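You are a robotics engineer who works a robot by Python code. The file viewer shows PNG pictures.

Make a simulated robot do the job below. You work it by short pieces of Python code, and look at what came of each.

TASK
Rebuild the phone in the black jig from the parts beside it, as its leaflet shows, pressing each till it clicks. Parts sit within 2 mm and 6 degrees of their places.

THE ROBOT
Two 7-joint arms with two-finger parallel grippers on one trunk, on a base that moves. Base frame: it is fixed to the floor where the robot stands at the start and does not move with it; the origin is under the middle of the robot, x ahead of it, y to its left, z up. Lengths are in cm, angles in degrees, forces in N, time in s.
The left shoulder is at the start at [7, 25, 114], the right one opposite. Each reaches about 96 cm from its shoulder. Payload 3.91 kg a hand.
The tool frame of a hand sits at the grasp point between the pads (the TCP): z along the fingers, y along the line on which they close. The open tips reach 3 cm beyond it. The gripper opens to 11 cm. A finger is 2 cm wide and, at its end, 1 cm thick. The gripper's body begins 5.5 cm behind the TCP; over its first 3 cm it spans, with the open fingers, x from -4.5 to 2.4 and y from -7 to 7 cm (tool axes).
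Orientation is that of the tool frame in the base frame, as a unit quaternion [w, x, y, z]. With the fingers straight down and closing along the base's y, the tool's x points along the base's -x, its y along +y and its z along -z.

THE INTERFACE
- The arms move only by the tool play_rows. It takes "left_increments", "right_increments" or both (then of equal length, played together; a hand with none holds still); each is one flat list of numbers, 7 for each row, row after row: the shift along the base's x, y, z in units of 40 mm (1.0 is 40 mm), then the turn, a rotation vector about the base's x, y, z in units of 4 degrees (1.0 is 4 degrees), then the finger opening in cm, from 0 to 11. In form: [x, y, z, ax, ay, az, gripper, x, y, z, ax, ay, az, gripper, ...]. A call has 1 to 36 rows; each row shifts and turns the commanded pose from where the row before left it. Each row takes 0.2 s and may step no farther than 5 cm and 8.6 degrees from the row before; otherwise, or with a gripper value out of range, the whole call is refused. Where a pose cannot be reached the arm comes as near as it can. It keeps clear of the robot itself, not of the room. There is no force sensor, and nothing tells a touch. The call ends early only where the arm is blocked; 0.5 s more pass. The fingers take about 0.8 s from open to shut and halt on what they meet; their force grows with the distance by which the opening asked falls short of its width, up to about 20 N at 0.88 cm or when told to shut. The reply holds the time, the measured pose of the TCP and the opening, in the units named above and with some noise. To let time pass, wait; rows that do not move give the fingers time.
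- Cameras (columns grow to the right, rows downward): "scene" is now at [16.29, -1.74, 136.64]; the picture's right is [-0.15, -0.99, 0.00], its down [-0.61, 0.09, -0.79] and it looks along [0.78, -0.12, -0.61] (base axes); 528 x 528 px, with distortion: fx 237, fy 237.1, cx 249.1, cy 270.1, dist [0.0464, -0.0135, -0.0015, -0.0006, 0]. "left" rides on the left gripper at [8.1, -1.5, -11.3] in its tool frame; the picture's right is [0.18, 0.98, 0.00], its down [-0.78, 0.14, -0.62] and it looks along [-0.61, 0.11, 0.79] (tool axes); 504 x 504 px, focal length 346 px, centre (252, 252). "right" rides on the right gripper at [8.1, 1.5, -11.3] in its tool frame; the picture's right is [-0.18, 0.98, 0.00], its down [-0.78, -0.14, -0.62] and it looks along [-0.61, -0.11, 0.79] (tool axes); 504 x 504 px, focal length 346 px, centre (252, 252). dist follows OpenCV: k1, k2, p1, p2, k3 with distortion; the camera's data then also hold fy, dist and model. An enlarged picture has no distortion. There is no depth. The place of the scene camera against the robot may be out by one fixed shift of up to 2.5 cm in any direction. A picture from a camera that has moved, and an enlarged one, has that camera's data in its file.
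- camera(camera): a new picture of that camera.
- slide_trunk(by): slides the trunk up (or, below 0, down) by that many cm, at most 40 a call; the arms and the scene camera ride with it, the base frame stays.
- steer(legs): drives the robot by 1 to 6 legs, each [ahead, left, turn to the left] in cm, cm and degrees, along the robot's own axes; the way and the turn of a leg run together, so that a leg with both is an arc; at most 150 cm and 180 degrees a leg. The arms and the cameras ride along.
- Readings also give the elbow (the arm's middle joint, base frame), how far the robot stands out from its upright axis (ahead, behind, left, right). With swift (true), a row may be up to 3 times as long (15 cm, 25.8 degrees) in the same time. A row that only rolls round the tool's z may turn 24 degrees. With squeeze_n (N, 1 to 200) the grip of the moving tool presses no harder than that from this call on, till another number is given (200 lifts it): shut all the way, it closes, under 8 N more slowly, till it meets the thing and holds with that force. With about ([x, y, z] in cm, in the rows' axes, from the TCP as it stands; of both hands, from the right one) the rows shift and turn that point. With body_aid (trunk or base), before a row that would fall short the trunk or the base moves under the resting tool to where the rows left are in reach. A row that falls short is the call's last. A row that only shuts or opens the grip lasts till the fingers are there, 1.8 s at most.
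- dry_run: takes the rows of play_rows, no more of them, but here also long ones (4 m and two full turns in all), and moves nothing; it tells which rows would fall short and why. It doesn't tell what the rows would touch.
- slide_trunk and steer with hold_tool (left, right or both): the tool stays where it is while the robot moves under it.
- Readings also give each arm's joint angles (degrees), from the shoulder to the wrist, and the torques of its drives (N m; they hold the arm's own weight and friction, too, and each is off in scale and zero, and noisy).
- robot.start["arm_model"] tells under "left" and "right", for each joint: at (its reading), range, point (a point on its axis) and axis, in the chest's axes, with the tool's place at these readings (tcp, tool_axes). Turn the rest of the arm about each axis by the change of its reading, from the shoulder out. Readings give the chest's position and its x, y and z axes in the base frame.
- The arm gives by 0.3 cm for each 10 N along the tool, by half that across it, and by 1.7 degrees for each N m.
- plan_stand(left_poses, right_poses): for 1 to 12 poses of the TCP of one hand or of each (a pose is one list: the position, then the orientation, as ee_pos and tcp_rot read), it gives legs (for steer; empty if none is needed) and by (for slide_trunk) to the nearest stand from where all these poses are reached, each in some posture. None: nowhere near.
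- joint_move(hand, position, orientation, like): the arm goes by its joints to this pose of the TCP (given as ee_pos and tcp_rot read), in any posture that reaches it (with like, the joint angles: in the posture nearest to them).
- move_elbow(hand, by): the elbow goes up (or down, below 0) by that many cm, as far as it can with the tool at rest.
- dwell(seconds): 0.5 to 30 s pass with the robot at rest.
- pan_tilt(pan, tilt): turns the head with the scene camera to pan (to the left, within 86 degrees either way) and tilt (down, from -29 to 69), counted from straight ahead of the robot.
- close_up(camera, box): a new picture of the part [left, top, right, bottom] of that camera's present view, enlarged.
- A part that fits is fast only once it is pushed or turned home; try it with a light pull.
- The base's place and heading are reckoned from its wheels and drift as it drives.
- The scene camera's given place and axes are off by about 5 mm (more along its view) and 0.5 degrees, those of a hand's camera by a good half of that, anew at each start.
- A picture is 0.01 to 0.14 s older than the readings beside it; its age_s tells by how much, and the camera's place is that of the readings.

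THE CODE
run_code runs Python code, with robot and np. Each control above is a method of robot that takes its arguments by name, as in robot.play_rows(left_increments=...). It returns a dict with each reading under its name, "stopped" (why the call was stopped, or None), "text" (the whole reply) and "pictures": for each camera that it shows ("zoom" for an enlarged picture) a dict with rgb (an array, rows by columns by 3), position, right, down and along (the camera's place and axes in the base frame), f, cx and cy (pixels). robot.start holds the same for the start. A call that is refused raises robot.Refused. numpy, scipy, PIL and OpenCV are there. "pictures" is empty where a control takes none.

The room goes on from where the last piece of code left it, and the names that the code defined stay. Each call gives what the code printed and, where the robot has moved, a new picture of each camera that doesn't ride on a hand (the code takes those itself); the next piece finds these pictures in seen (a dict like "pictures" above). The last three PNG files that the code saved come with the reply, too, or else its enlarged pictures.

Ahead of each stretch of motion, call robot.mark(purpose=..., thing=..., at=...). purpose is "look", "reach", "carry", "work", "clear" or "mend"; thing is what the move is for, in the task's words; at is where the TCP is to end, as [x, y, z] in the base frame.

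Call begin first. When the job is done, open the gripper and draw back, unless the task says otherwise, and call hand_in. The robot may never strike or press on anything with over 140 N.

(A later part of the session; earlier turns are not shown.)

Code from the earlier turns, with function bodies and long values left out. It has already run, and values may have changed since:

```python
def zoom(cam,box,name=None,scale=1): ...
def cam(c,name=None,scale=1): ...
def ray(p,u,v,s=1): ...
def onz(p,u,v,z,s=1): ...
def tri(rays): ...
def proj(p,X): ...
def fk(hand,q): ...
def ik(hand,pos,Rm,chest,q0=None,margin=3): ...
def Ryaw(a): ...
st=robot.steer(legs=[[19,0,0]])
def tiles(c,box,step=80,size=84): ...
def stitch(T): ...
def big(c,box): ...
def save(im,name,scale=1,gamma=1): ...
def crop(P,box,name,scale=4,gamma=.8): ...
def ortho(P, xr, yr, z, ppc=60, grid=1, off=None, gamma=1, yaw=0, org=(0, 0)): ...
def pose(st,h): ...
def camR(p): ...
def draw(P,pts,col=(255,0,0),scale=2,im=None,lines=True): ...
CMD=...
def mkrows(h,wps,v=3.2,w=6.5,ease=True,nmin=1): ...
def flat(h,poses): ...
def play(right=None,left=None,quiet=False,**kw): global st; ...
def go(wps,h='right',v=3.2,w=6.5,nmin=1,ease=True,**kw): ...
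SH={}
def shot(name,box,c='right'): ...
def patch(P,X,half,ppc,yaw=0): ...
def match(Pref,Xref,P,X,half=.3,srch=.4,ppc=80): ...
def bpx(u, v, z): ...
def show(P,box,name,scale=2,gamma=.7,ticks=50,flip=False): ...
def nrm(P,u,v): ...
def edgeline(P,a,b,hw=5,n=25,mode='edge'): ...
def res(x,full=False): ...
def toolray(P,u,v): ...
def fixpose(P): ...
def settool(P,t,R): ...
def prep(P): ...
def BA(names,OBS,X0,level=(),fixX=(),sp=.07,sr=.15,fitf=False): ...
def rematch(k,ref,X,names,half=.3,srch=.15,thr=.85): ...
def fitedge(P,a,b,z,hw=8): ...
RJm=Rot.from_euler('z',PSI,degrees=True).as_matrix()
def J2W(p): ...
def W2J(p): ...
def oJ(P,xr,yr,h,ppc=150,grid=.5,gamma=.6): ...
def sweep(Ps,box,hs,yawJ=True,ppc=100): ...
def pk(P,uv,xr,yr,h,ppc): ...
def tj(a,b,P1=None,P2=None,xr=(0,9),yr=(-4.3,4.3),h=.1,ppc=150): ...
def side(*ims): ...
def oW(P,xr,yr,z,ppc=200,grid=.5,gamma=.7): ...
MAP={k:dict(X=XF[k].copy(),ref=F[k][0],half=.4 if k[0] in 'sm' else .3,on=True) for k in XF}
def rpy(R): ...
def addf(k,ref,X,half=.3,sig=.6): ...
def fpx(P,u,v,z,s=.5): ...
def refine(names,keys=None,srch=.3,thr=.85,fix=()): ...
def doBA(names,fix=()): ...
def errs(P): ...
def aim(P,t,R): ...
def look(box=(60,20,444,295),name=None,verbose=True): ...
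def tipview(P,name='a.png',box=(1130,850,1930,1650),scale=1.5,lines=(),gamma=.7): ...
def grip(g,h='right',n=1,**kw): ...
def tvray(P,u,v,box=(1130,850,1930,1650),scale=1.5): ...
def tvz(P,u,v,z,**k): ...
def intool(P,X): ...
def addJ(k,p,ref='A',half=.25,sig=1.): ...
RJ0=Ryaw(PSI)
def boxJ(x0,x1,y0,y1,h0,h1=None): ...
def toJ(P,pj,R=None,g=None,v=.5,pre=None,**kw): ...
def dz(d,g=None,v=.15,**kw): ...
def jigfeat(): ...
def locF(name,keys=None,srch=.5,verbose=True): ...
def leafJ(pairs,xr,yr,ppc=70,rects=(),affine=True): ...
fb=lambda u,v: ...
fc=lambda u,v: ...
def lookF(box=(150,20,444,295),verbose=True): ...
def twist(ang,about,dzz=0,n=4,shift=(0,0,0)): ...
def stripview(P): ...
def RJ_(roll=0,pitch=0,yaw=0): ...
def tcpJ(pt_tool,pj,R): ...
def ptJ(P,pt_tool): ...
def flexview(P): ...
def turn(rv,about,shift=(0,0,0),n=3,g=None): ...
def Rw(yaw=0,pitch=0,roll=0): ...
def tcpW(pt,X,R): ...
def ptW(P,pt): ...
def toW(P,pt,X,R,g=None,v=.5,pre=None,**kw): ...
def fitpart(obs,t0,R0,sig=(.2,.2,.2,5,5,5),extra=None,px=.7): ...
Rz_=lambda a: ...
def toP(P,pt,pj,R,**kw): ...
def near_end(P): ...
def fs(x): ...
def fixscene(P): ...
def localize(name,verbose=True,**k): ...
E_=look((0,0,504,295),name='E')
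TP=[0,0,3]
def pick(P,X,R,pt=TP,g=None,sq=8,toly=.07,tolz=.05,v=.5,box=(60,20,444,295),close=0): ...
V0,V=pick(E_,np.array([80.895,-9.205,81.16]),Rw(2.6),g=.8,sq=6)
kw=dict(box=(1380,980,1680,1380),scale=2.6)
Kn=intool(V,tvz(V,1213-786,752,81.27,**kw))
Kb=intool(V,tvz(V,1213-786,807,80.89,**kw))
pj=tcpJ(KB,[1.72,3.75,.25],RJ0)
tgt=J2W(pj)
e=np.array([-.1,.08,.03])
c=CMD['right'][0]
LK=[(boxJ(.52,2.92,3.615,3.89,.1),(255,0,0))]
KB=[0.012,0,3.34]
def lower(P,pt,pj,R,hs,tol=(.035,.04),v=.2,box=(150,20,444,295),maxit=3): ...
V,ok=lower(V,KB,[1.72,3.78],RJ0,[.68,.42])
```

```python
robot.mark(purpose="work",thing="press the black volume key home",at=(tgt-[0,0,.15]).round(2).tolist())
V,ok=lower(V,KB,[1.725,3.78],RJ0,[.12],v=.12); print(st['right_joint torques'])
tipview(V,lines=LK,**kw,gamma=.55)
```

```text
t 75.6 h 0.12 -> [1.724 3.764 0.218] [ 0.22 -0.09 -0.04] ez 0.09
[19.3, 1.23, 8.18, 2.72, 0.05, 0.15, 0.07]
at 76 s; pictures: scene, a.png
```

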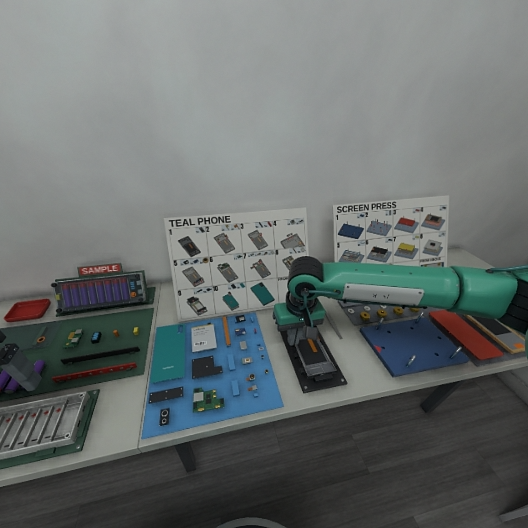

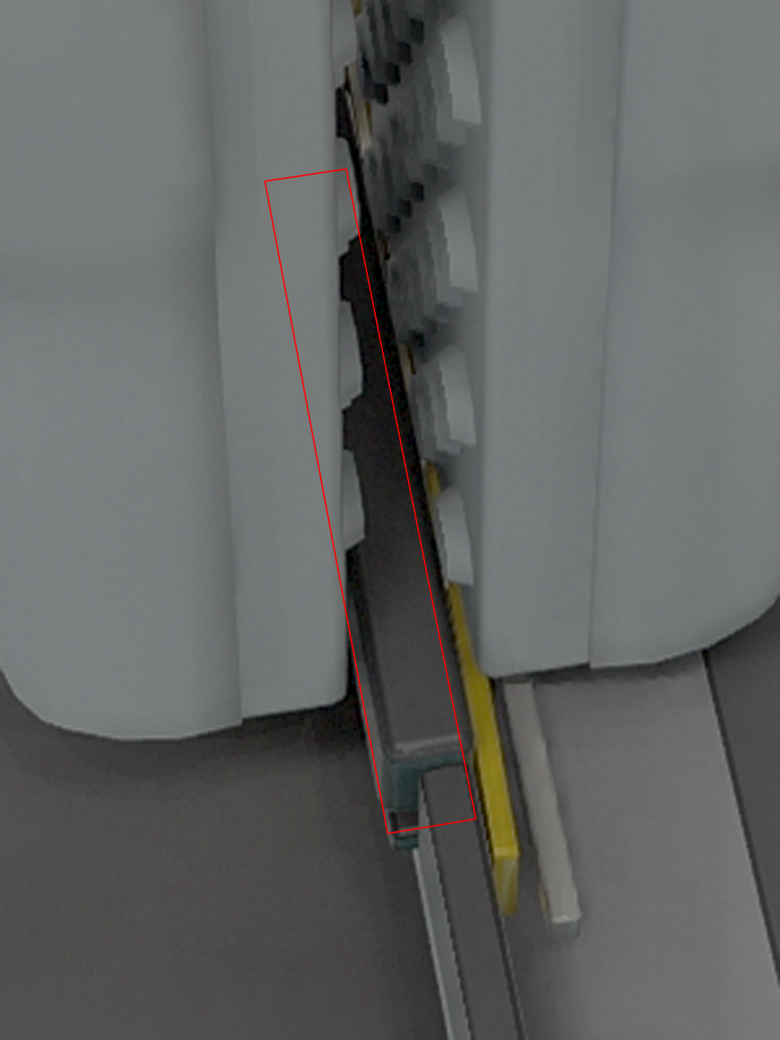

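```python
e0=-.01
for d in(-.07,-.06):
    dz(d,quiet=True); V=lookF((150,20,444,295),verbose=False); q=ptJ(V,KB); r_=rpy(RJm.T@V['T'][1])
    print(st['time'],'F %.1f'%(((V['T'][0]-V['cmd'][0])[2]-e0)/.03),q,r_,st['right_joint torques'])
    if q[2]<.16 or abs(r_[0])>.9: break
tipview(V,lines=LK,**kw,gamma=.55)
```

```text
75.9 F 5.5 [1.723 3.766 0.213] [ 0.86 -0.1  -0.04] [17.8, 2.22, 7.42, 2.4, -0.02, 0.06, -0.03]
76.4 F 7.3 [1.724 3.781 0.214] [ 3.96 -0.19 -0.02] [17.8, 1.7, 7.51, 2.14, -0.03, 0.2, 0.07]
at 76 s; pictures: scene, a.png
```

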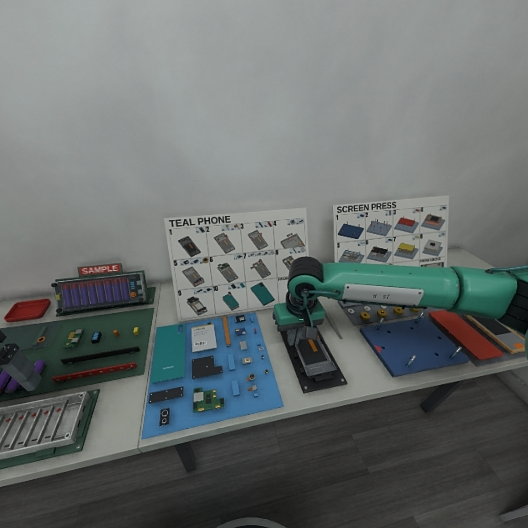

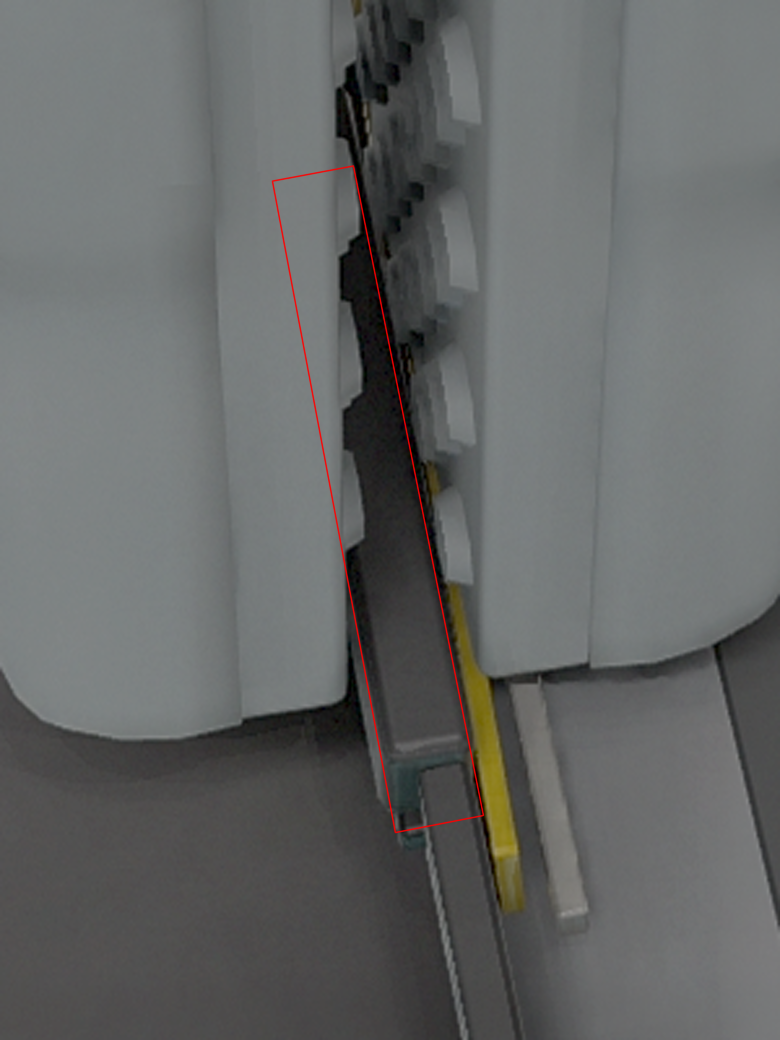

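```python
dz(.2,v=.1)
Va=lookF((150,20,444,295)); print(ptJ(Va,KB),(Va['T'][0]-Va['cmd'][0]))
if abs(rpy(RJm.T@Va['T'][1])[0])<.6:
    grip(.62)
    V=lookF((150,20,444,295)); print(ptJ(V,KB))
save(side(tipview(Va,None,lines=LK,**kw,gamma=.55),tipview(V,None,lines=LK,**kw,gamma=.55)),'a.png')
```

```text
right t 77.2 cmd [ 70.52  -18.517  85.317] err [-0.31  -0.083 -0.057] rot [-0.14 -0.29 -0.2 ] w 0.27
v51 frame: n 6 res 0.2 J [1.73  3.721 3.554] rpy [ 0.81 -0.08 -0.07] d prior [ 0.13 -0.05 -0.    1.   -0.   -0.05]
[1.723 3.768 0.215] [-0.091 -0.025  0.017]
at 77 s; pictures: scene, a.png
```

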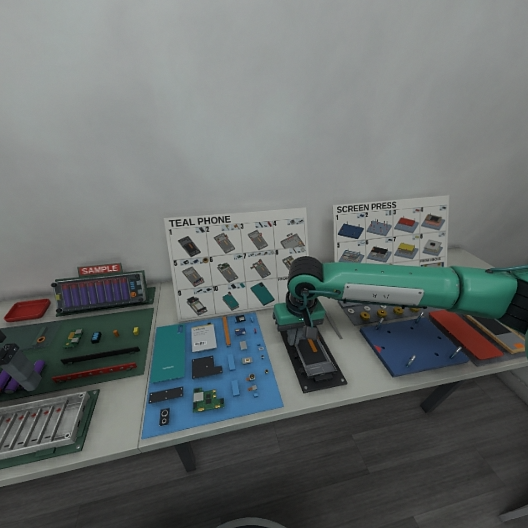

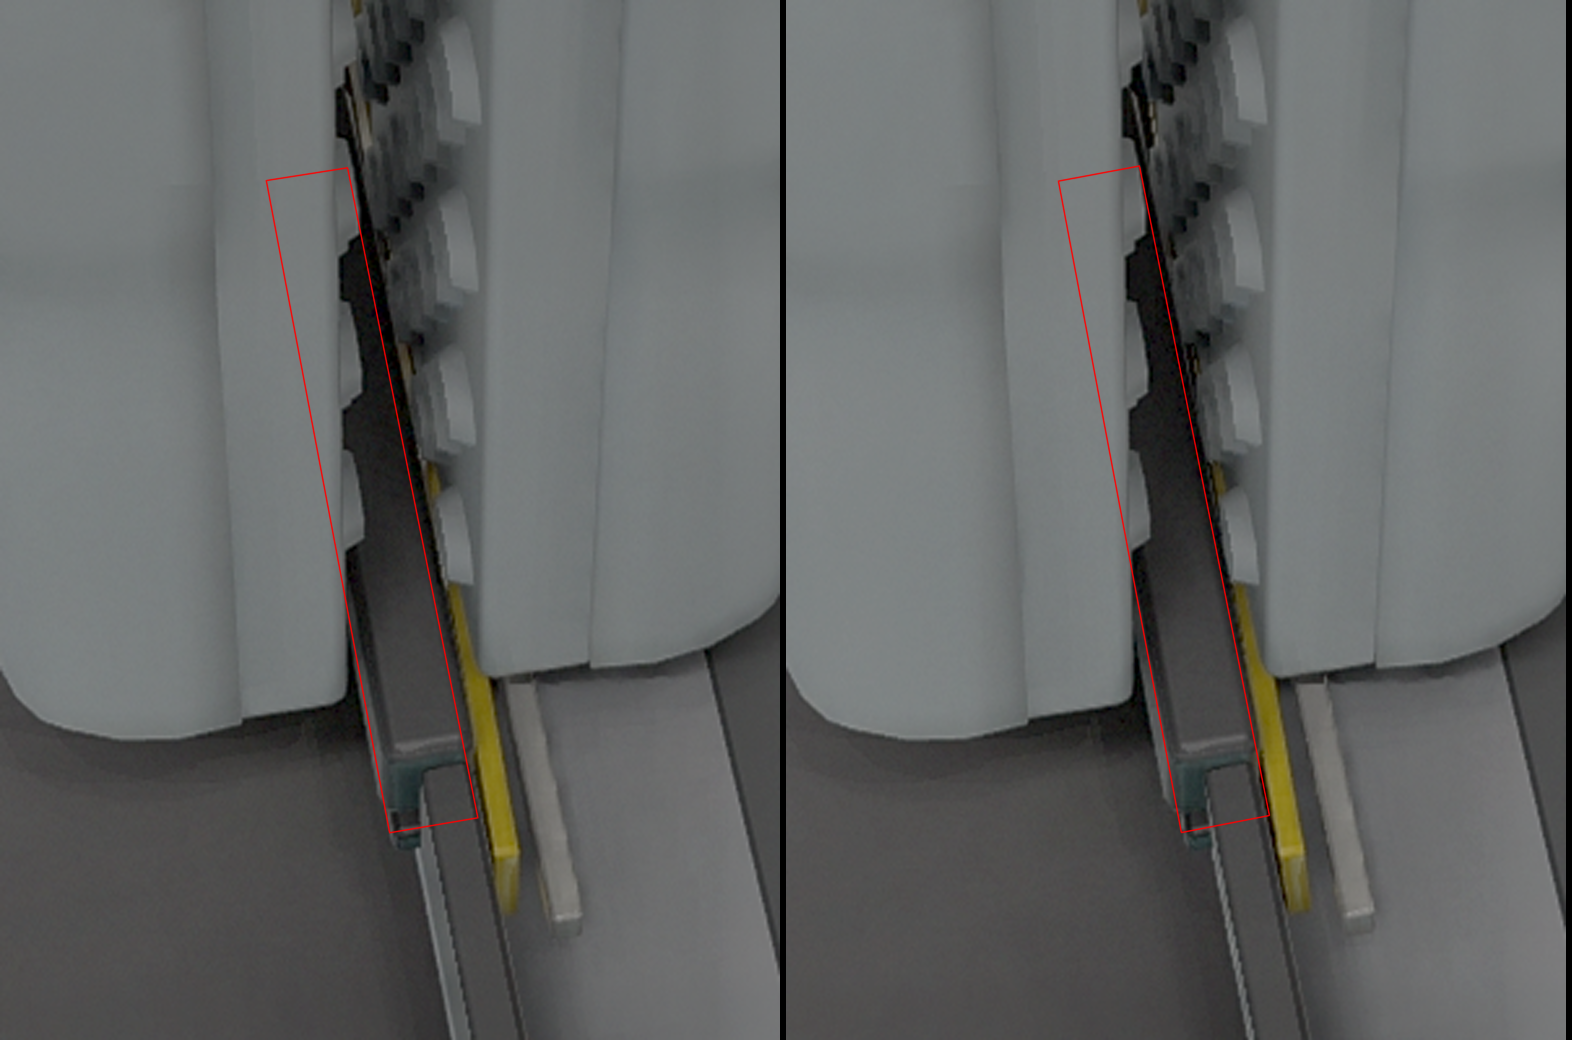

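```python
dz(.02,g=.64)
V=lookF((150,20,444,295)); print(ptJ(V,KB),st['right_width'])
save(side(tipview(Va,None,lines=LK,**kw,gamma=.55),tipview(V,None,lines=LK,**kw,gamma=.55)),'a.png')
```

```text
right t 78.2 cmd [ 70.52  -18.517  85.337] err [-0.17   0.137 -0.097] rot [-0.14 -0.06 -0.08] w 0.69
v52 frame: n 7 res 0.3 J [1.781 3.848 3.447] rpy [-0.27  0.21  0.21] d prior [ 0.06  0.    0.06 -0.    0.05  0.23]
[1.756 3.832 0.107] 0.69
at 78 s; pictures: scene, a.png
```

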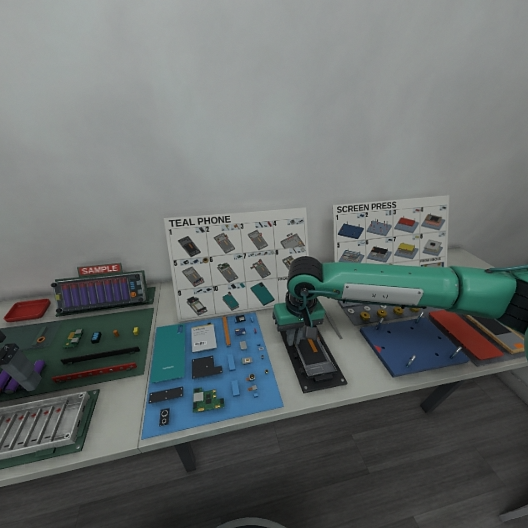

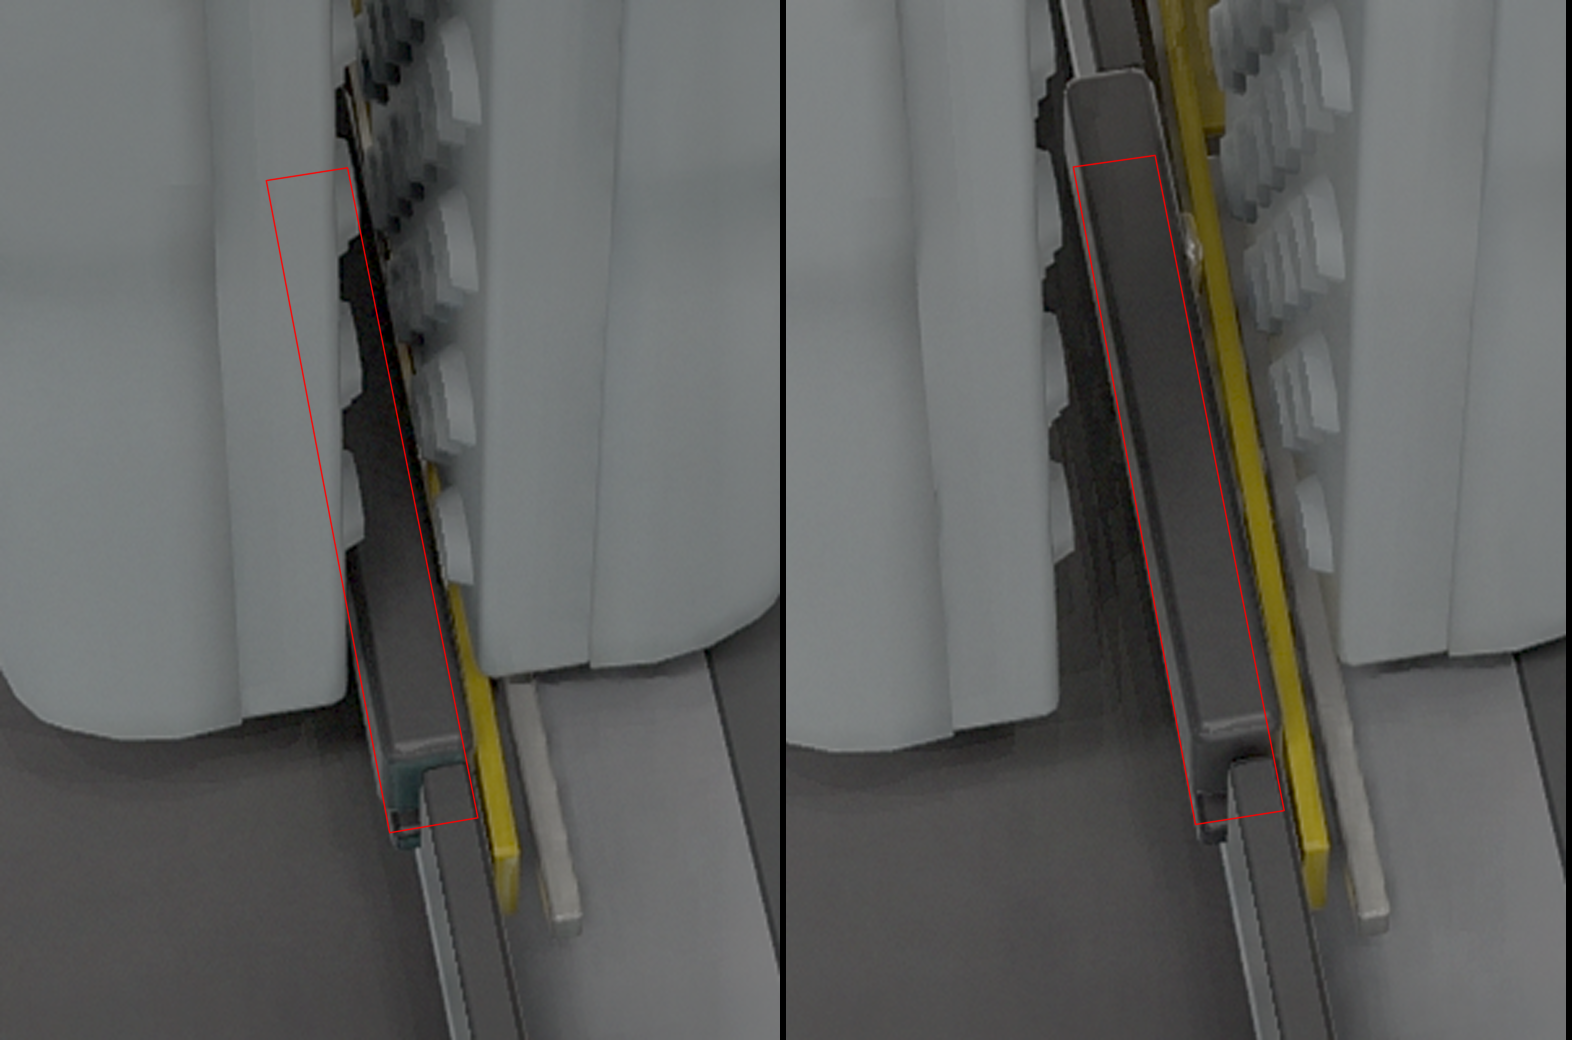

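```python
Rp=RJ_(roll=4.5); PO=[0,2.7,3]; PI=[0,-3.3,3]
pj=tcpJ(PO,[1.69,3.70,1.0],Rp); c=CMD['right'][0]; e=np.array([-.08,.07,.02]); Re=errs(V)[1]
robot.mark(purpose="work",thing="press the black volume key home",at=J2W(pj-[0,0,.5]).round(2).tolist())
go([(c+[0,0,.75],None,.75),(J2W(pj)-e+[0,0,.15],Re.T@Rp,5.0),(J2W(pj)-e,None,5.0)],v=.9,w=3)
V=lookF((60,20,444,295)); print(V['T'][0]-V['cmd'][0],ptJ(V,PO),ptJ(V,PI))
save(side(tipview(V,None,lines=LK,box=(1100,850,2050,1500),scale=1.2),oJ(V,(0,3.4),(3.2,4.3),.62,230,grid=.2,gamma=.55)),'a.png')
```

```text
right t 80.7 cmd [ 70.617 -21.559  85.539] err [-0.077  0.089  0.051] rot [ 0.02 -0.08  0.13] w 5.06
v53 frame: n 15 res 0.4 J [1.683 0.763 3.718] rpy [ 4.79 -0.01  0.21] d prior [ 0.02 -0.06 -0.09  0.08  0.08  0.24]
[-0.087  0.06  -0.041] [1.672 3.704 0.954] [ 1.694 -2.275  0.452]
at 81 s; pictures: scene, a.png
```

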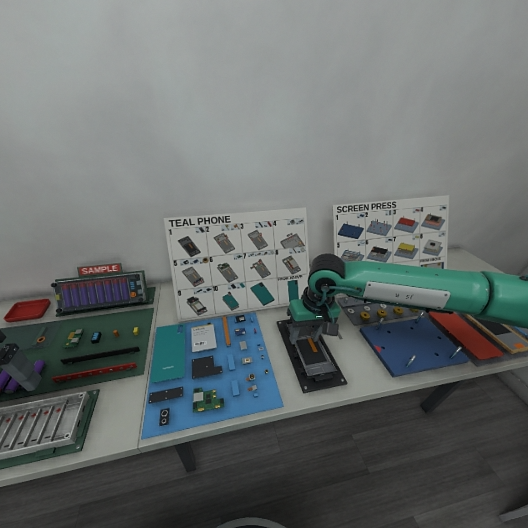

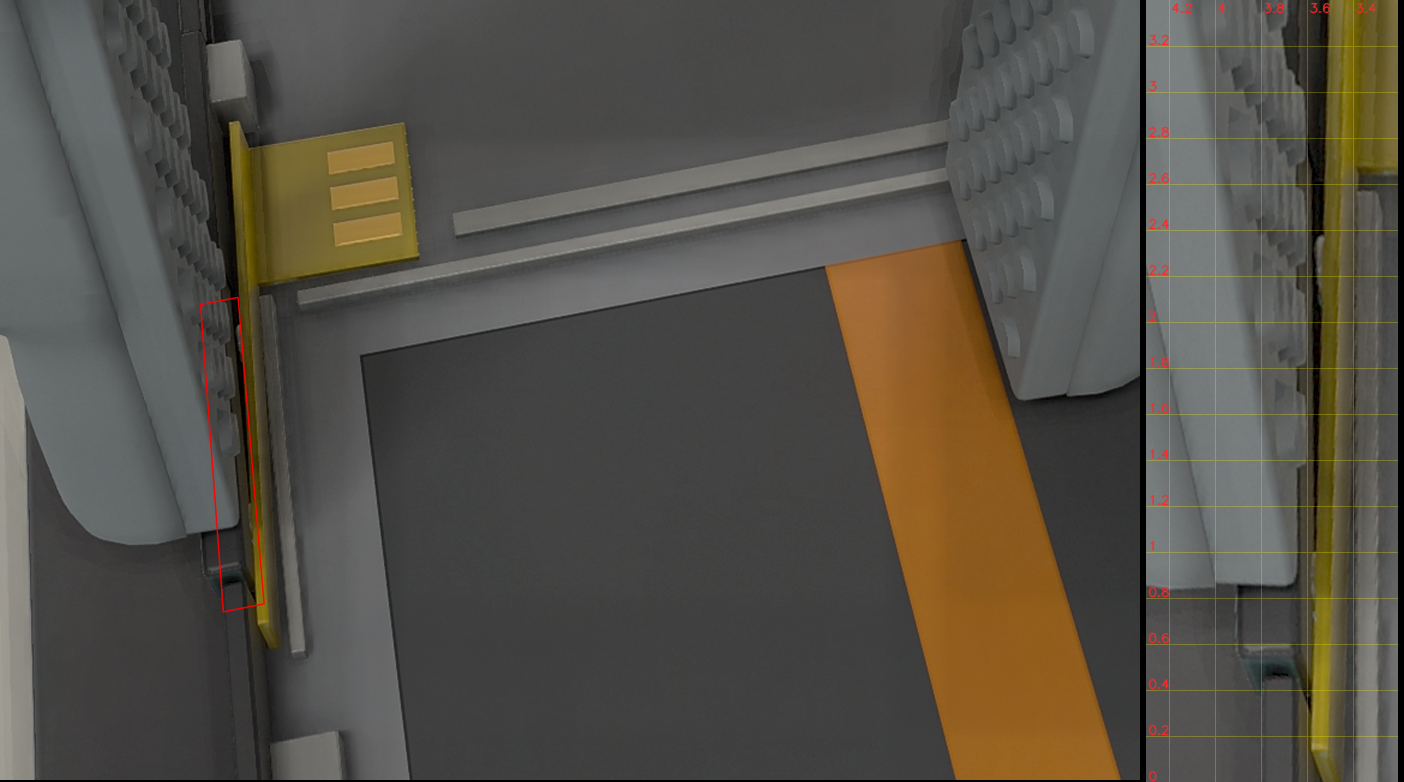

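```python
e0=-.04
def rep(pts,box=(150,20,444,295)):
    global V
    V=lookF(box,verbose=False); F_=((V['T'][0]-V['cmd'][0])[2]-e0)/.03
    print(st['time'],'F %.1f'%F_,*[ptJ(V,p) for p in pts],rpy(RJm.T@V['T'][1]),st['right_joint torques']); return ptJ(V,pts[0])
turn([-.4,0,0],PO,(0,-.02,-.66),n=5); q=rep([PO,PI])
for d in(-.14,-.14):
    if q[2]<.55: break
    dz(d,quiet=True); q=rep([PO,PI])
save(side(tipview(V,None,lines=LK,box=(1100,850,2050,1500),scale=1.2),oJ(V,(0,3.4),(3.2,4.3),.62,230,grid=.2,gamma=.55)),'a.png')
```

```text
right t 81.8 cmd [ 70.616 -21.559  84.899] err [-0.126  0.149  0.411] rot [ 0.19 -0.17  0.01] w 5.05
81.8 F 12.2 [1.667 3.75  0.75 ] [ 1.691 -2.216  0.113] [ 6.1  -0.1   0.22] [15.59, 2.8, 7.21, 1.54, 0.02, -0.05, 0.02]
82.3 F 13.7 [1.661 3.762 0.583] [ 1.68  -2.218  0.087] [ 4.75 -0.04  0.18] [15.87, 1.59, 6.45, 1.32, -0.35, -0.1, 0.02]
82.7 F 18.1 [1.661 3.759 0.572] [ 1.679 -2.221  0.081] [ 4.69 -0.05  0.17] [14.68, 2.51, 5.87, 1.32, -0.3, -0.27, 0.03]
at 83 s; pictures: scene, a.png
```

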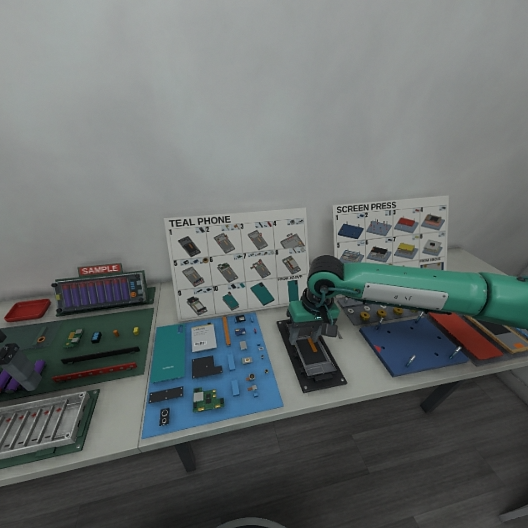

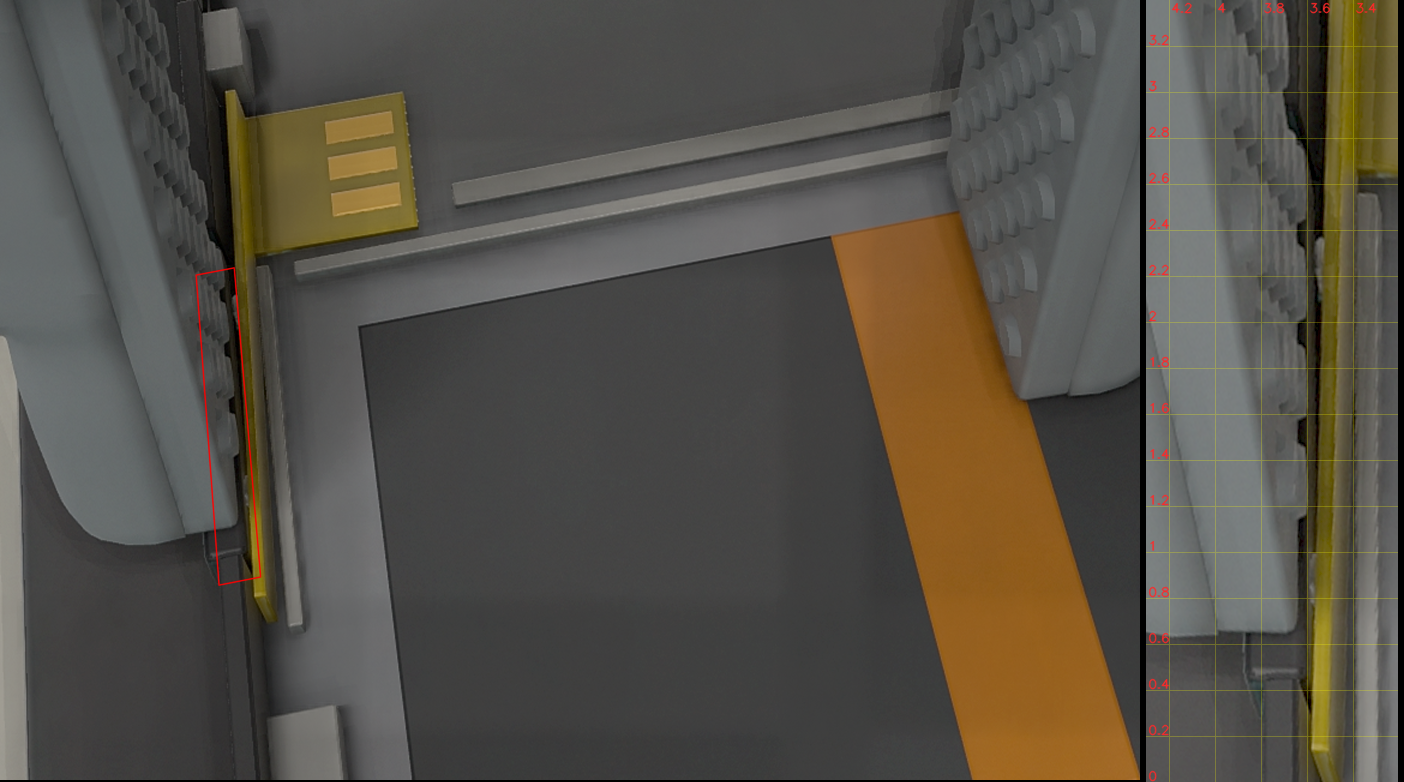

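```python
Xr=np.array([76.39,-9.43,81.215]); c=CMD['right'][0]; e=np.array([-.12,.11,-.02])
robot.mark(purpose="reach",thing="red power key",at=(Xr+[0,0,3]).round(2).tolist())
go([(c+[0,0,1.5],None,5.0),(c+[1.5,3,2.6],Rw(2.7,0,2),3),(Xr+[-.3,-.8,4.9]-e,Rw(2.6),.9),(Xr+[0,0,3.9]-e,None,.85)],v=2.4)
V=look((0,0,504,295)); print(ptW(V,TP)); save(V['rgb'][::-1,::-1],'a.png',.5,.7)
```

```text
right t 85.0 cmd [76.51  -9.54  85.135] err [-0.16   0.17  -0.005] rot [ 0.23 -0.11  0.04] w 2.04
v57 n 12 res med 0.6 {'ear': 2.2, 'matc': 4.1, 'cab3': 1.5} d prior [ 0.01 -0.11 -0.   -0.2   0.19  0.12] 
  T [76.361 -9.435 85.167] rpy [0.01 0.16 2.85] | T-cmd [-0.149  0.105  0.032] [0.01 0.16 0.25]
[76.353 -9.435 82.167]
at 85 s; pictures: scene, a.png
```

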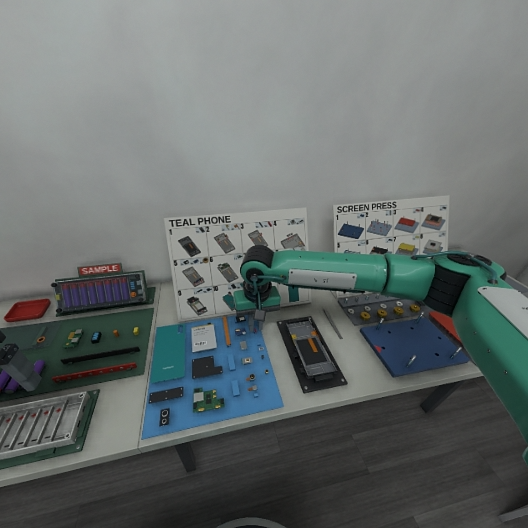

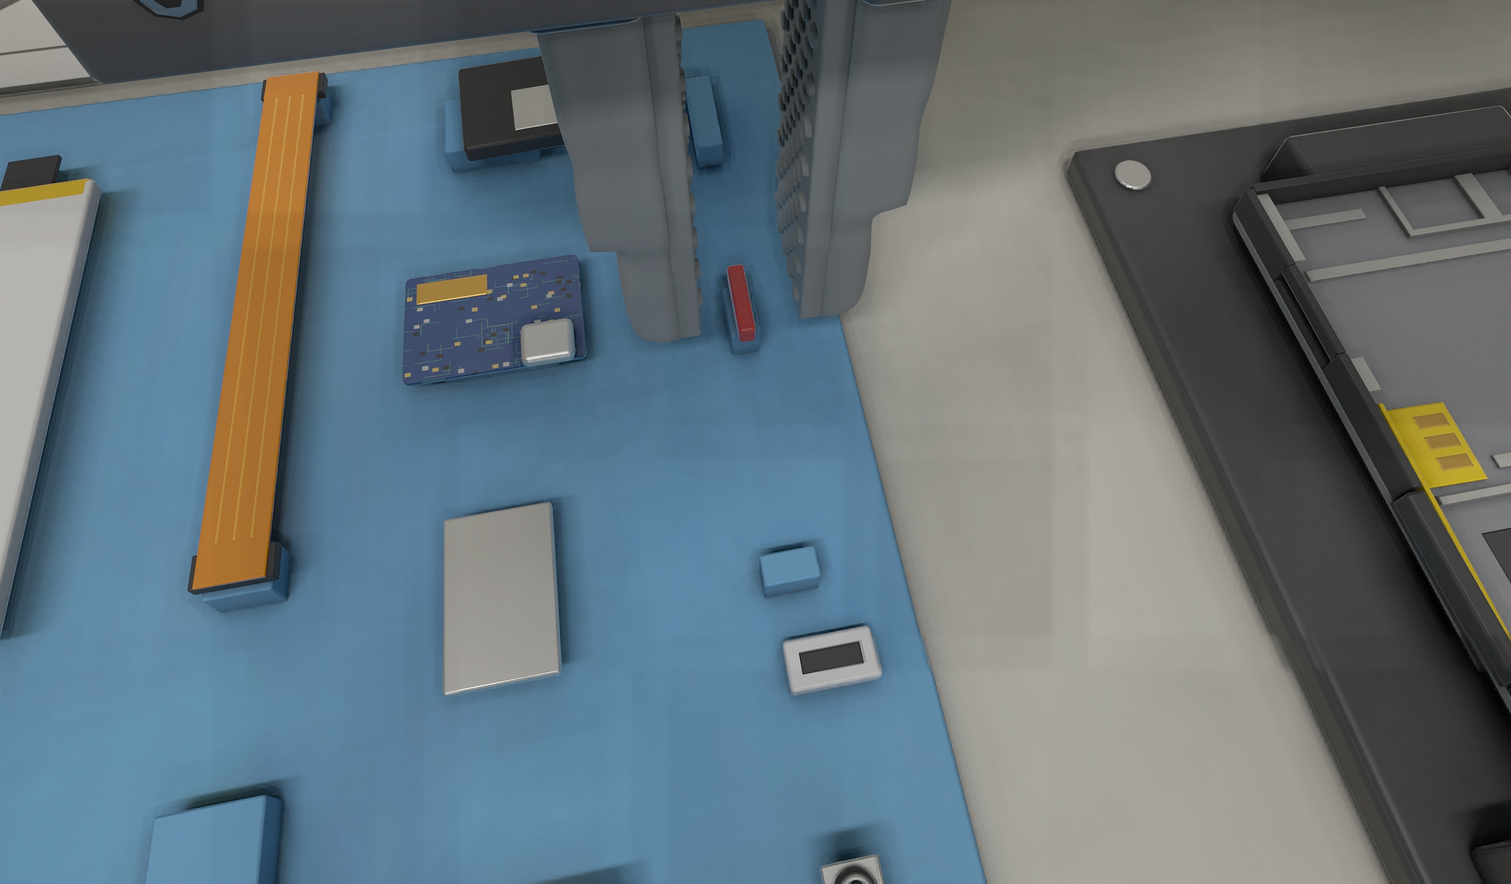

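```python
Vh=V; MAP['redk']['on']=False; MAP['matc']['on']=False
V0,V=pick(V,Xr,Rw(2.5),g=.8,sq=5)
save(side(tipview(V0,None,**kw,gamma=.55),tipview(V,None,**kw,gamma=.55),oJ(Vh,(-.5,4.5),(3,4.4),.5,200,grid=.2,gamma=.5)),'a.png')
```

```text
right t 86.4 cmd [76.539 -9.535 84.183] err [-0.159  0.235 -0.043] rot [-0.22  0.27 -0.07] w 0.68
at [76.411 -9.366 81.117] off [ 0.024  0.063 -0.098] [-0.1   0.28  2.35]
right t 86.9 cmd [76.503 -9.604 84.281] err [-0.173  0.124  0.009] rot [ 0.14 -0.02 -0.11] w 0.68
at [76.35  -9.477 81.246] off [-0.042 -0.045  0.031] [ 0.3  -0.29  2.36]
right t 87.5 cmd [76.503 -9.604 84.281] err [-0.143  0.054 -0.061] rot [ 0.13  0.21 -0.23] w 0.22
v60 n 10 res med 0.5 {} d prior [ 0.05  0.02 -0.05  0.05  0.08  0.1 ] 
  T [76.423 -9.51  84.266] rpy [ 0.26 -0.17  2.36] | T-cmd [-0.08   0.095 -0.016] [ 0.17  0.27 -0.04]
closed [76.432 -9.496 81.266]
at 88 s; pictures: scene, a.png
```

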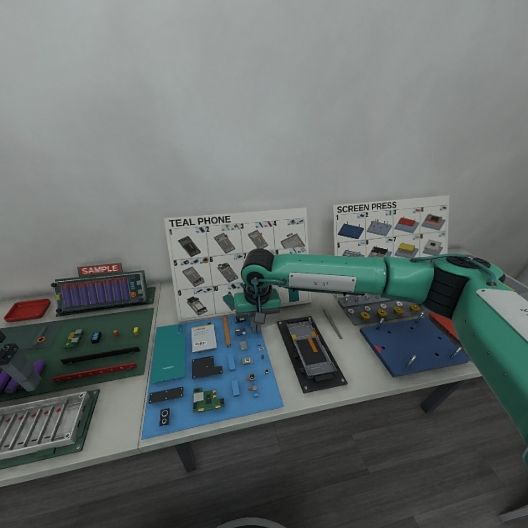

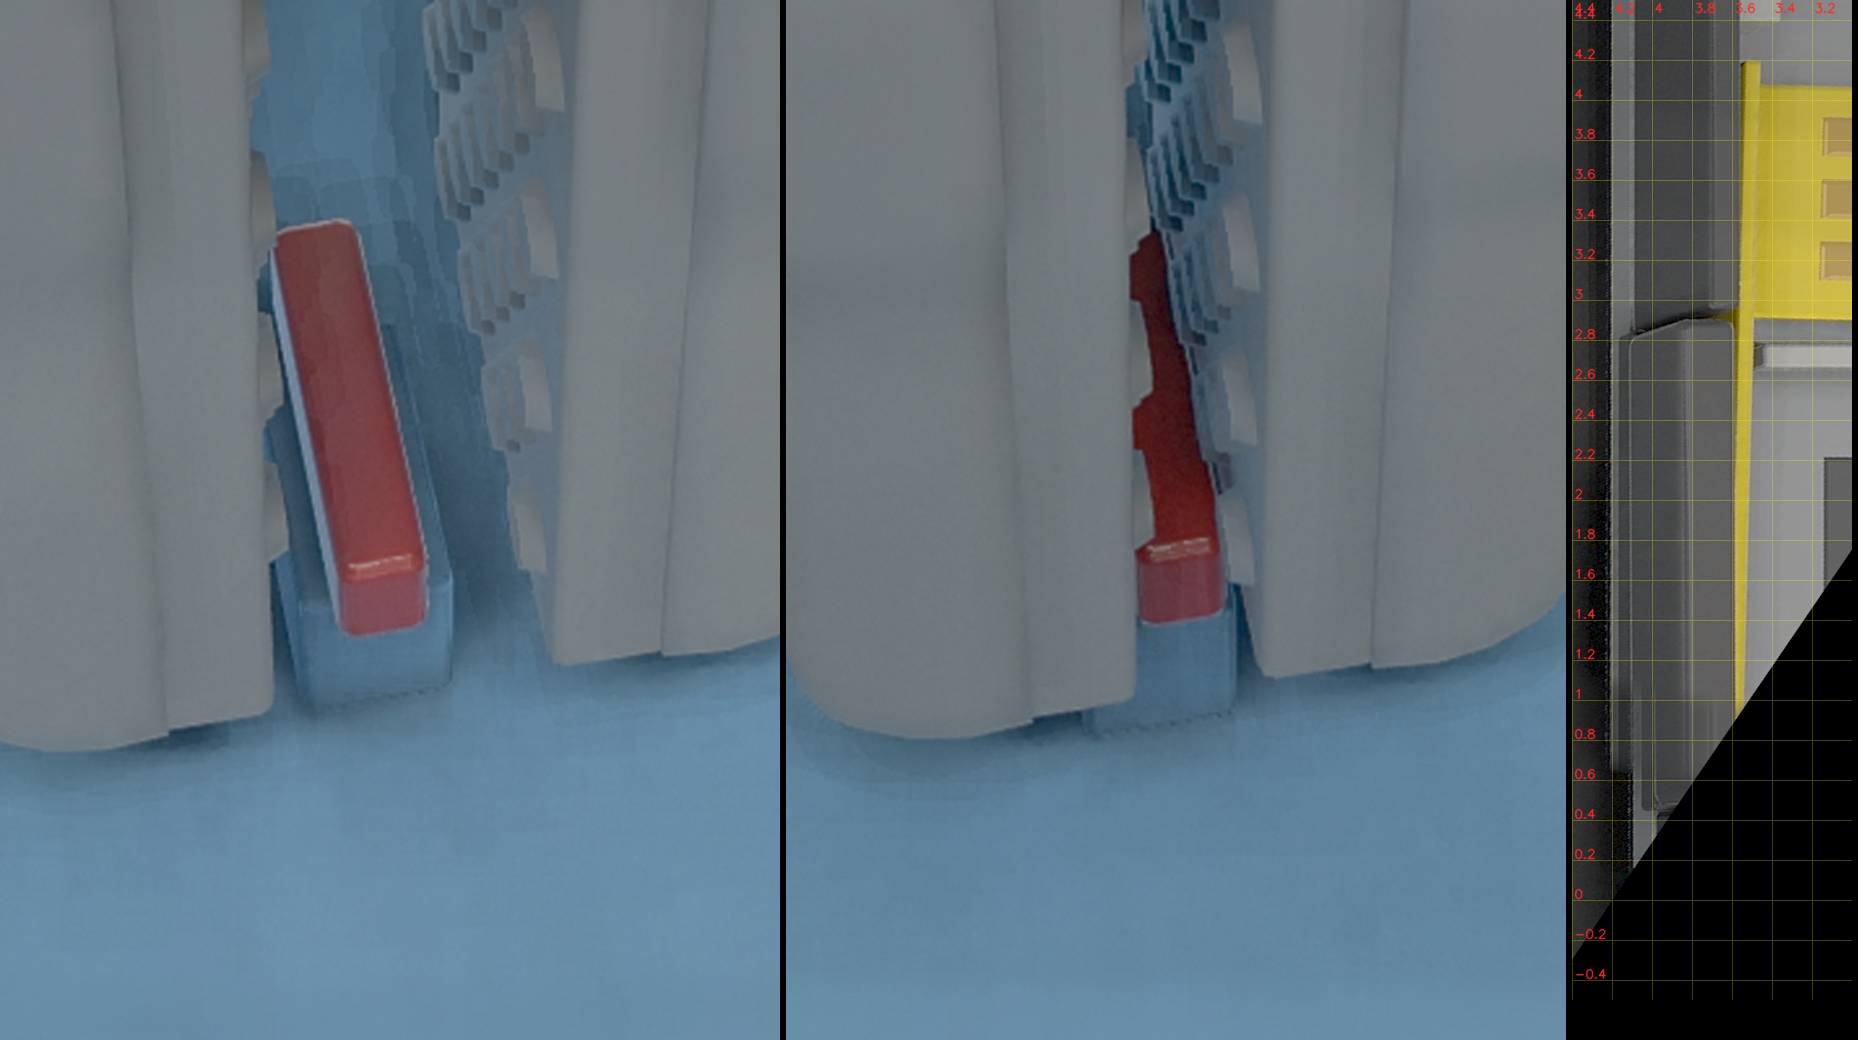

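```python
i1=tipview(V,None,box=(1480,1110,1560,1190),scale=10,gamma=.6); i2=tipview(V0,None,box=(1480,1110,1560,1190),scale=10,gamma=.6); i3=tipview(SH['v44'],None,box=(1470,1040,1550,1120),scale=10,gamma=.5)
save(side(i1,i2,i3),'a.png')
for z in(80.89,80.95,81.02,81.1): print(z,intool(V,tvz(V,1182-786,619,z,**kw)),tvz(V,1182-786,619,z,**kw))
print(intool(V0,tvz(V0,384,631,80.89,**kw)),tvz(V0,384,631,80.89,**kw))
```

```text
80.89 [ 0.541 -0.018  3.374] [75.893 -9.535 80.89 ]
80.95 [ 0.573 -0.013  3.314] [75.861 -9.531 80.95 ]
81.02 [ 0.609 -0.007  3.244] [75.824 -9.526 81.02 ]
81.1 [0.651 0.    3.164] [75.782 -9.521 81.1  ]
[0.587 0.028 3.353] [75.764 -9.471 80.89 ]
at 88 s; pictures: none, as the robot has not moved
```

```python
save(side(i1,i2,i3),'b.png',.7)
```

```text
at 88 s; pictures: b.png
```

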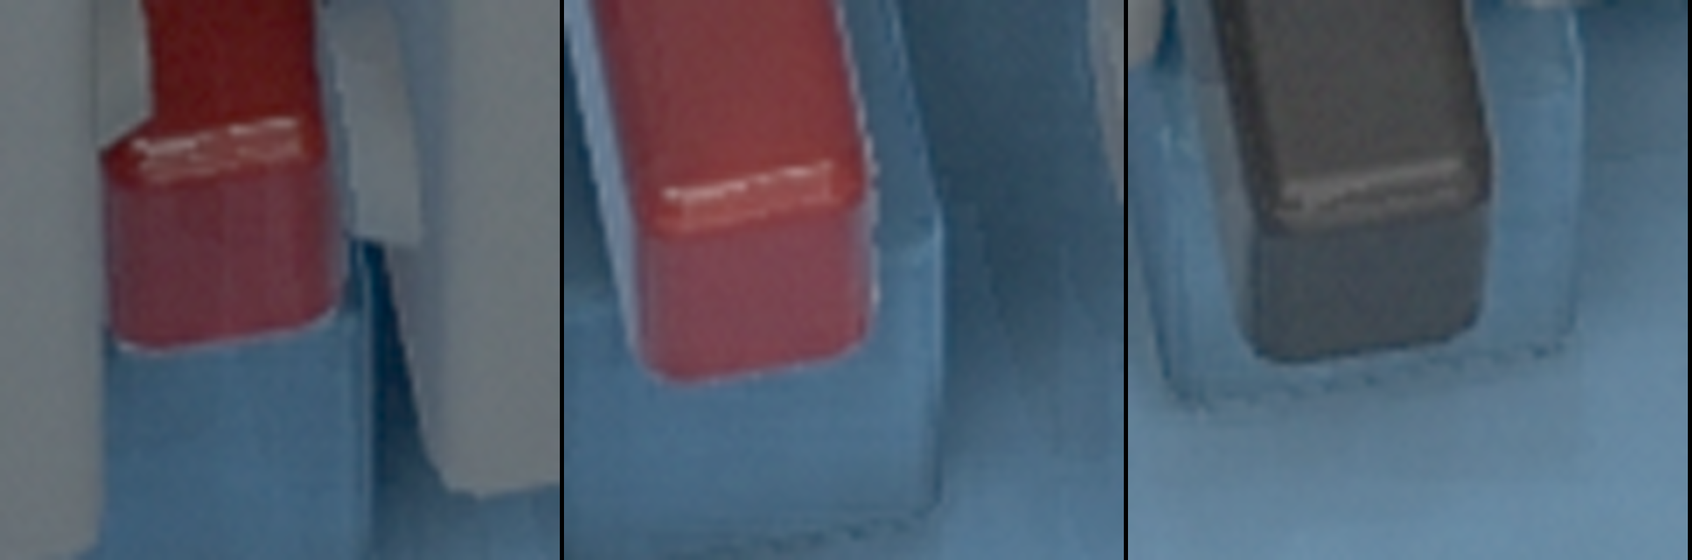

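```python
KB=[-.035,-.01,3.33]; Vk=V
pj=tcpJ(KB,[2.167,-3.765,.34],RJ0); tgt=J2W(pj)
robot.mark(purpose="carry",thing="red power key",at=tgt.round(2).tolist())
e=np.array([-.1,.04,.0]); c=CMD['right'][0]
go([(c+[0,0,1.2],None,None),(c+[-.8,-2.5,2.5],None,None),(tgt-e+[.4,1.5,1.5],RJ_(yaw=.1,pitch=-1),None),(tgt-e+[0,0,.55],None,None)],v=2.4)
V=lookF((60,20,444,295)); print(V['T'][0]-V['cmd'][0],ptJ(V,KB))
LK=[(boxJ(1.517,2.817,-3.89,-3.615,.1),(255,255,0))]
i0=tipview(V,None,lines=LK,**kw,gamma=.55)
V,ok=lower(V,KB,[2.167,-3.765],RJ_(pitch=-1),[.66],box=(150,20,444,295))
save(side(i0,tipview(V,None,lines=LK,**kw,gamma=.55)),'a.png')
```

```text
right t 89.9 cmd [ 71.305 -26.029  86.   ] err [-0.175  0.149 -0.08 ] rot [ 0.09  0.09 -0.22] w 0.22
v61 frame: n 13 res 0.5 J [ 2.161 -3.735  4.214] rpy [ 0.11 -0.78  0.08] d prior [ 0.1  -0.03  0.03 -0.02  0.1   0.16]
[-0.072  0.061 -0.006] [ 2.242 -3.739  0.885]
t 90.9 h 0.66 -> [ 2.148 -3.712  0.688] [-0.03 -1.21  0.08] ez 0.02
at 91 s; pictures: scene, a.png
```

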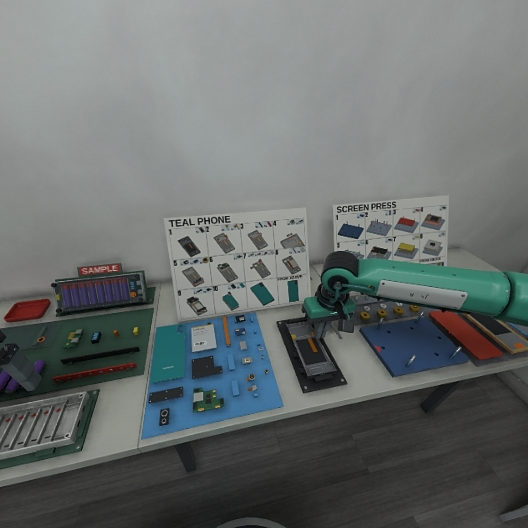

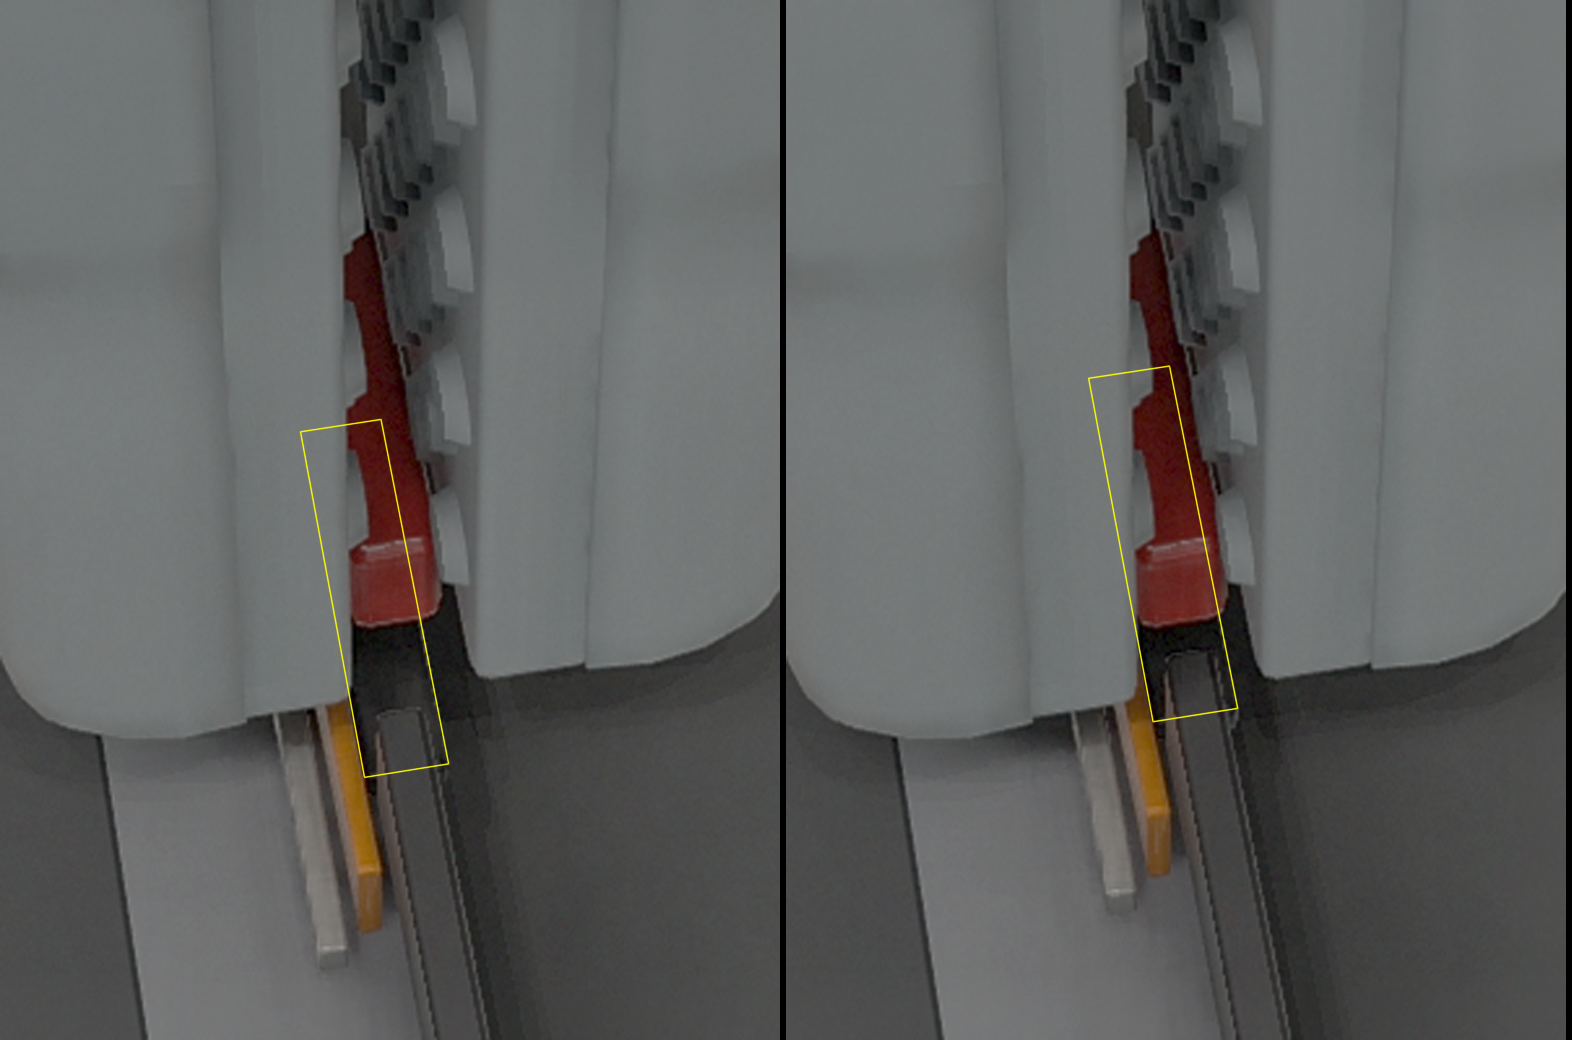

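```python
V,ok=lower(V,KB,[2.165,-3.765],RJ_(pitch=-.7),[.5,.3],v=.12)
tipview(V,lines=LK,**kw,gamma=.55)
```

```text
t 91.8 h 0.5 -> [ 2.169 -3.75   0.489] [ 0.05 -0.68  0.06] ez 0.01
t 92.7 h 0.3 -> [ 2.212 -3.768  0.336] [ 0.05 -0.67  0.08] ez 0.05
at 93 s; pictures: scene, a.png
```

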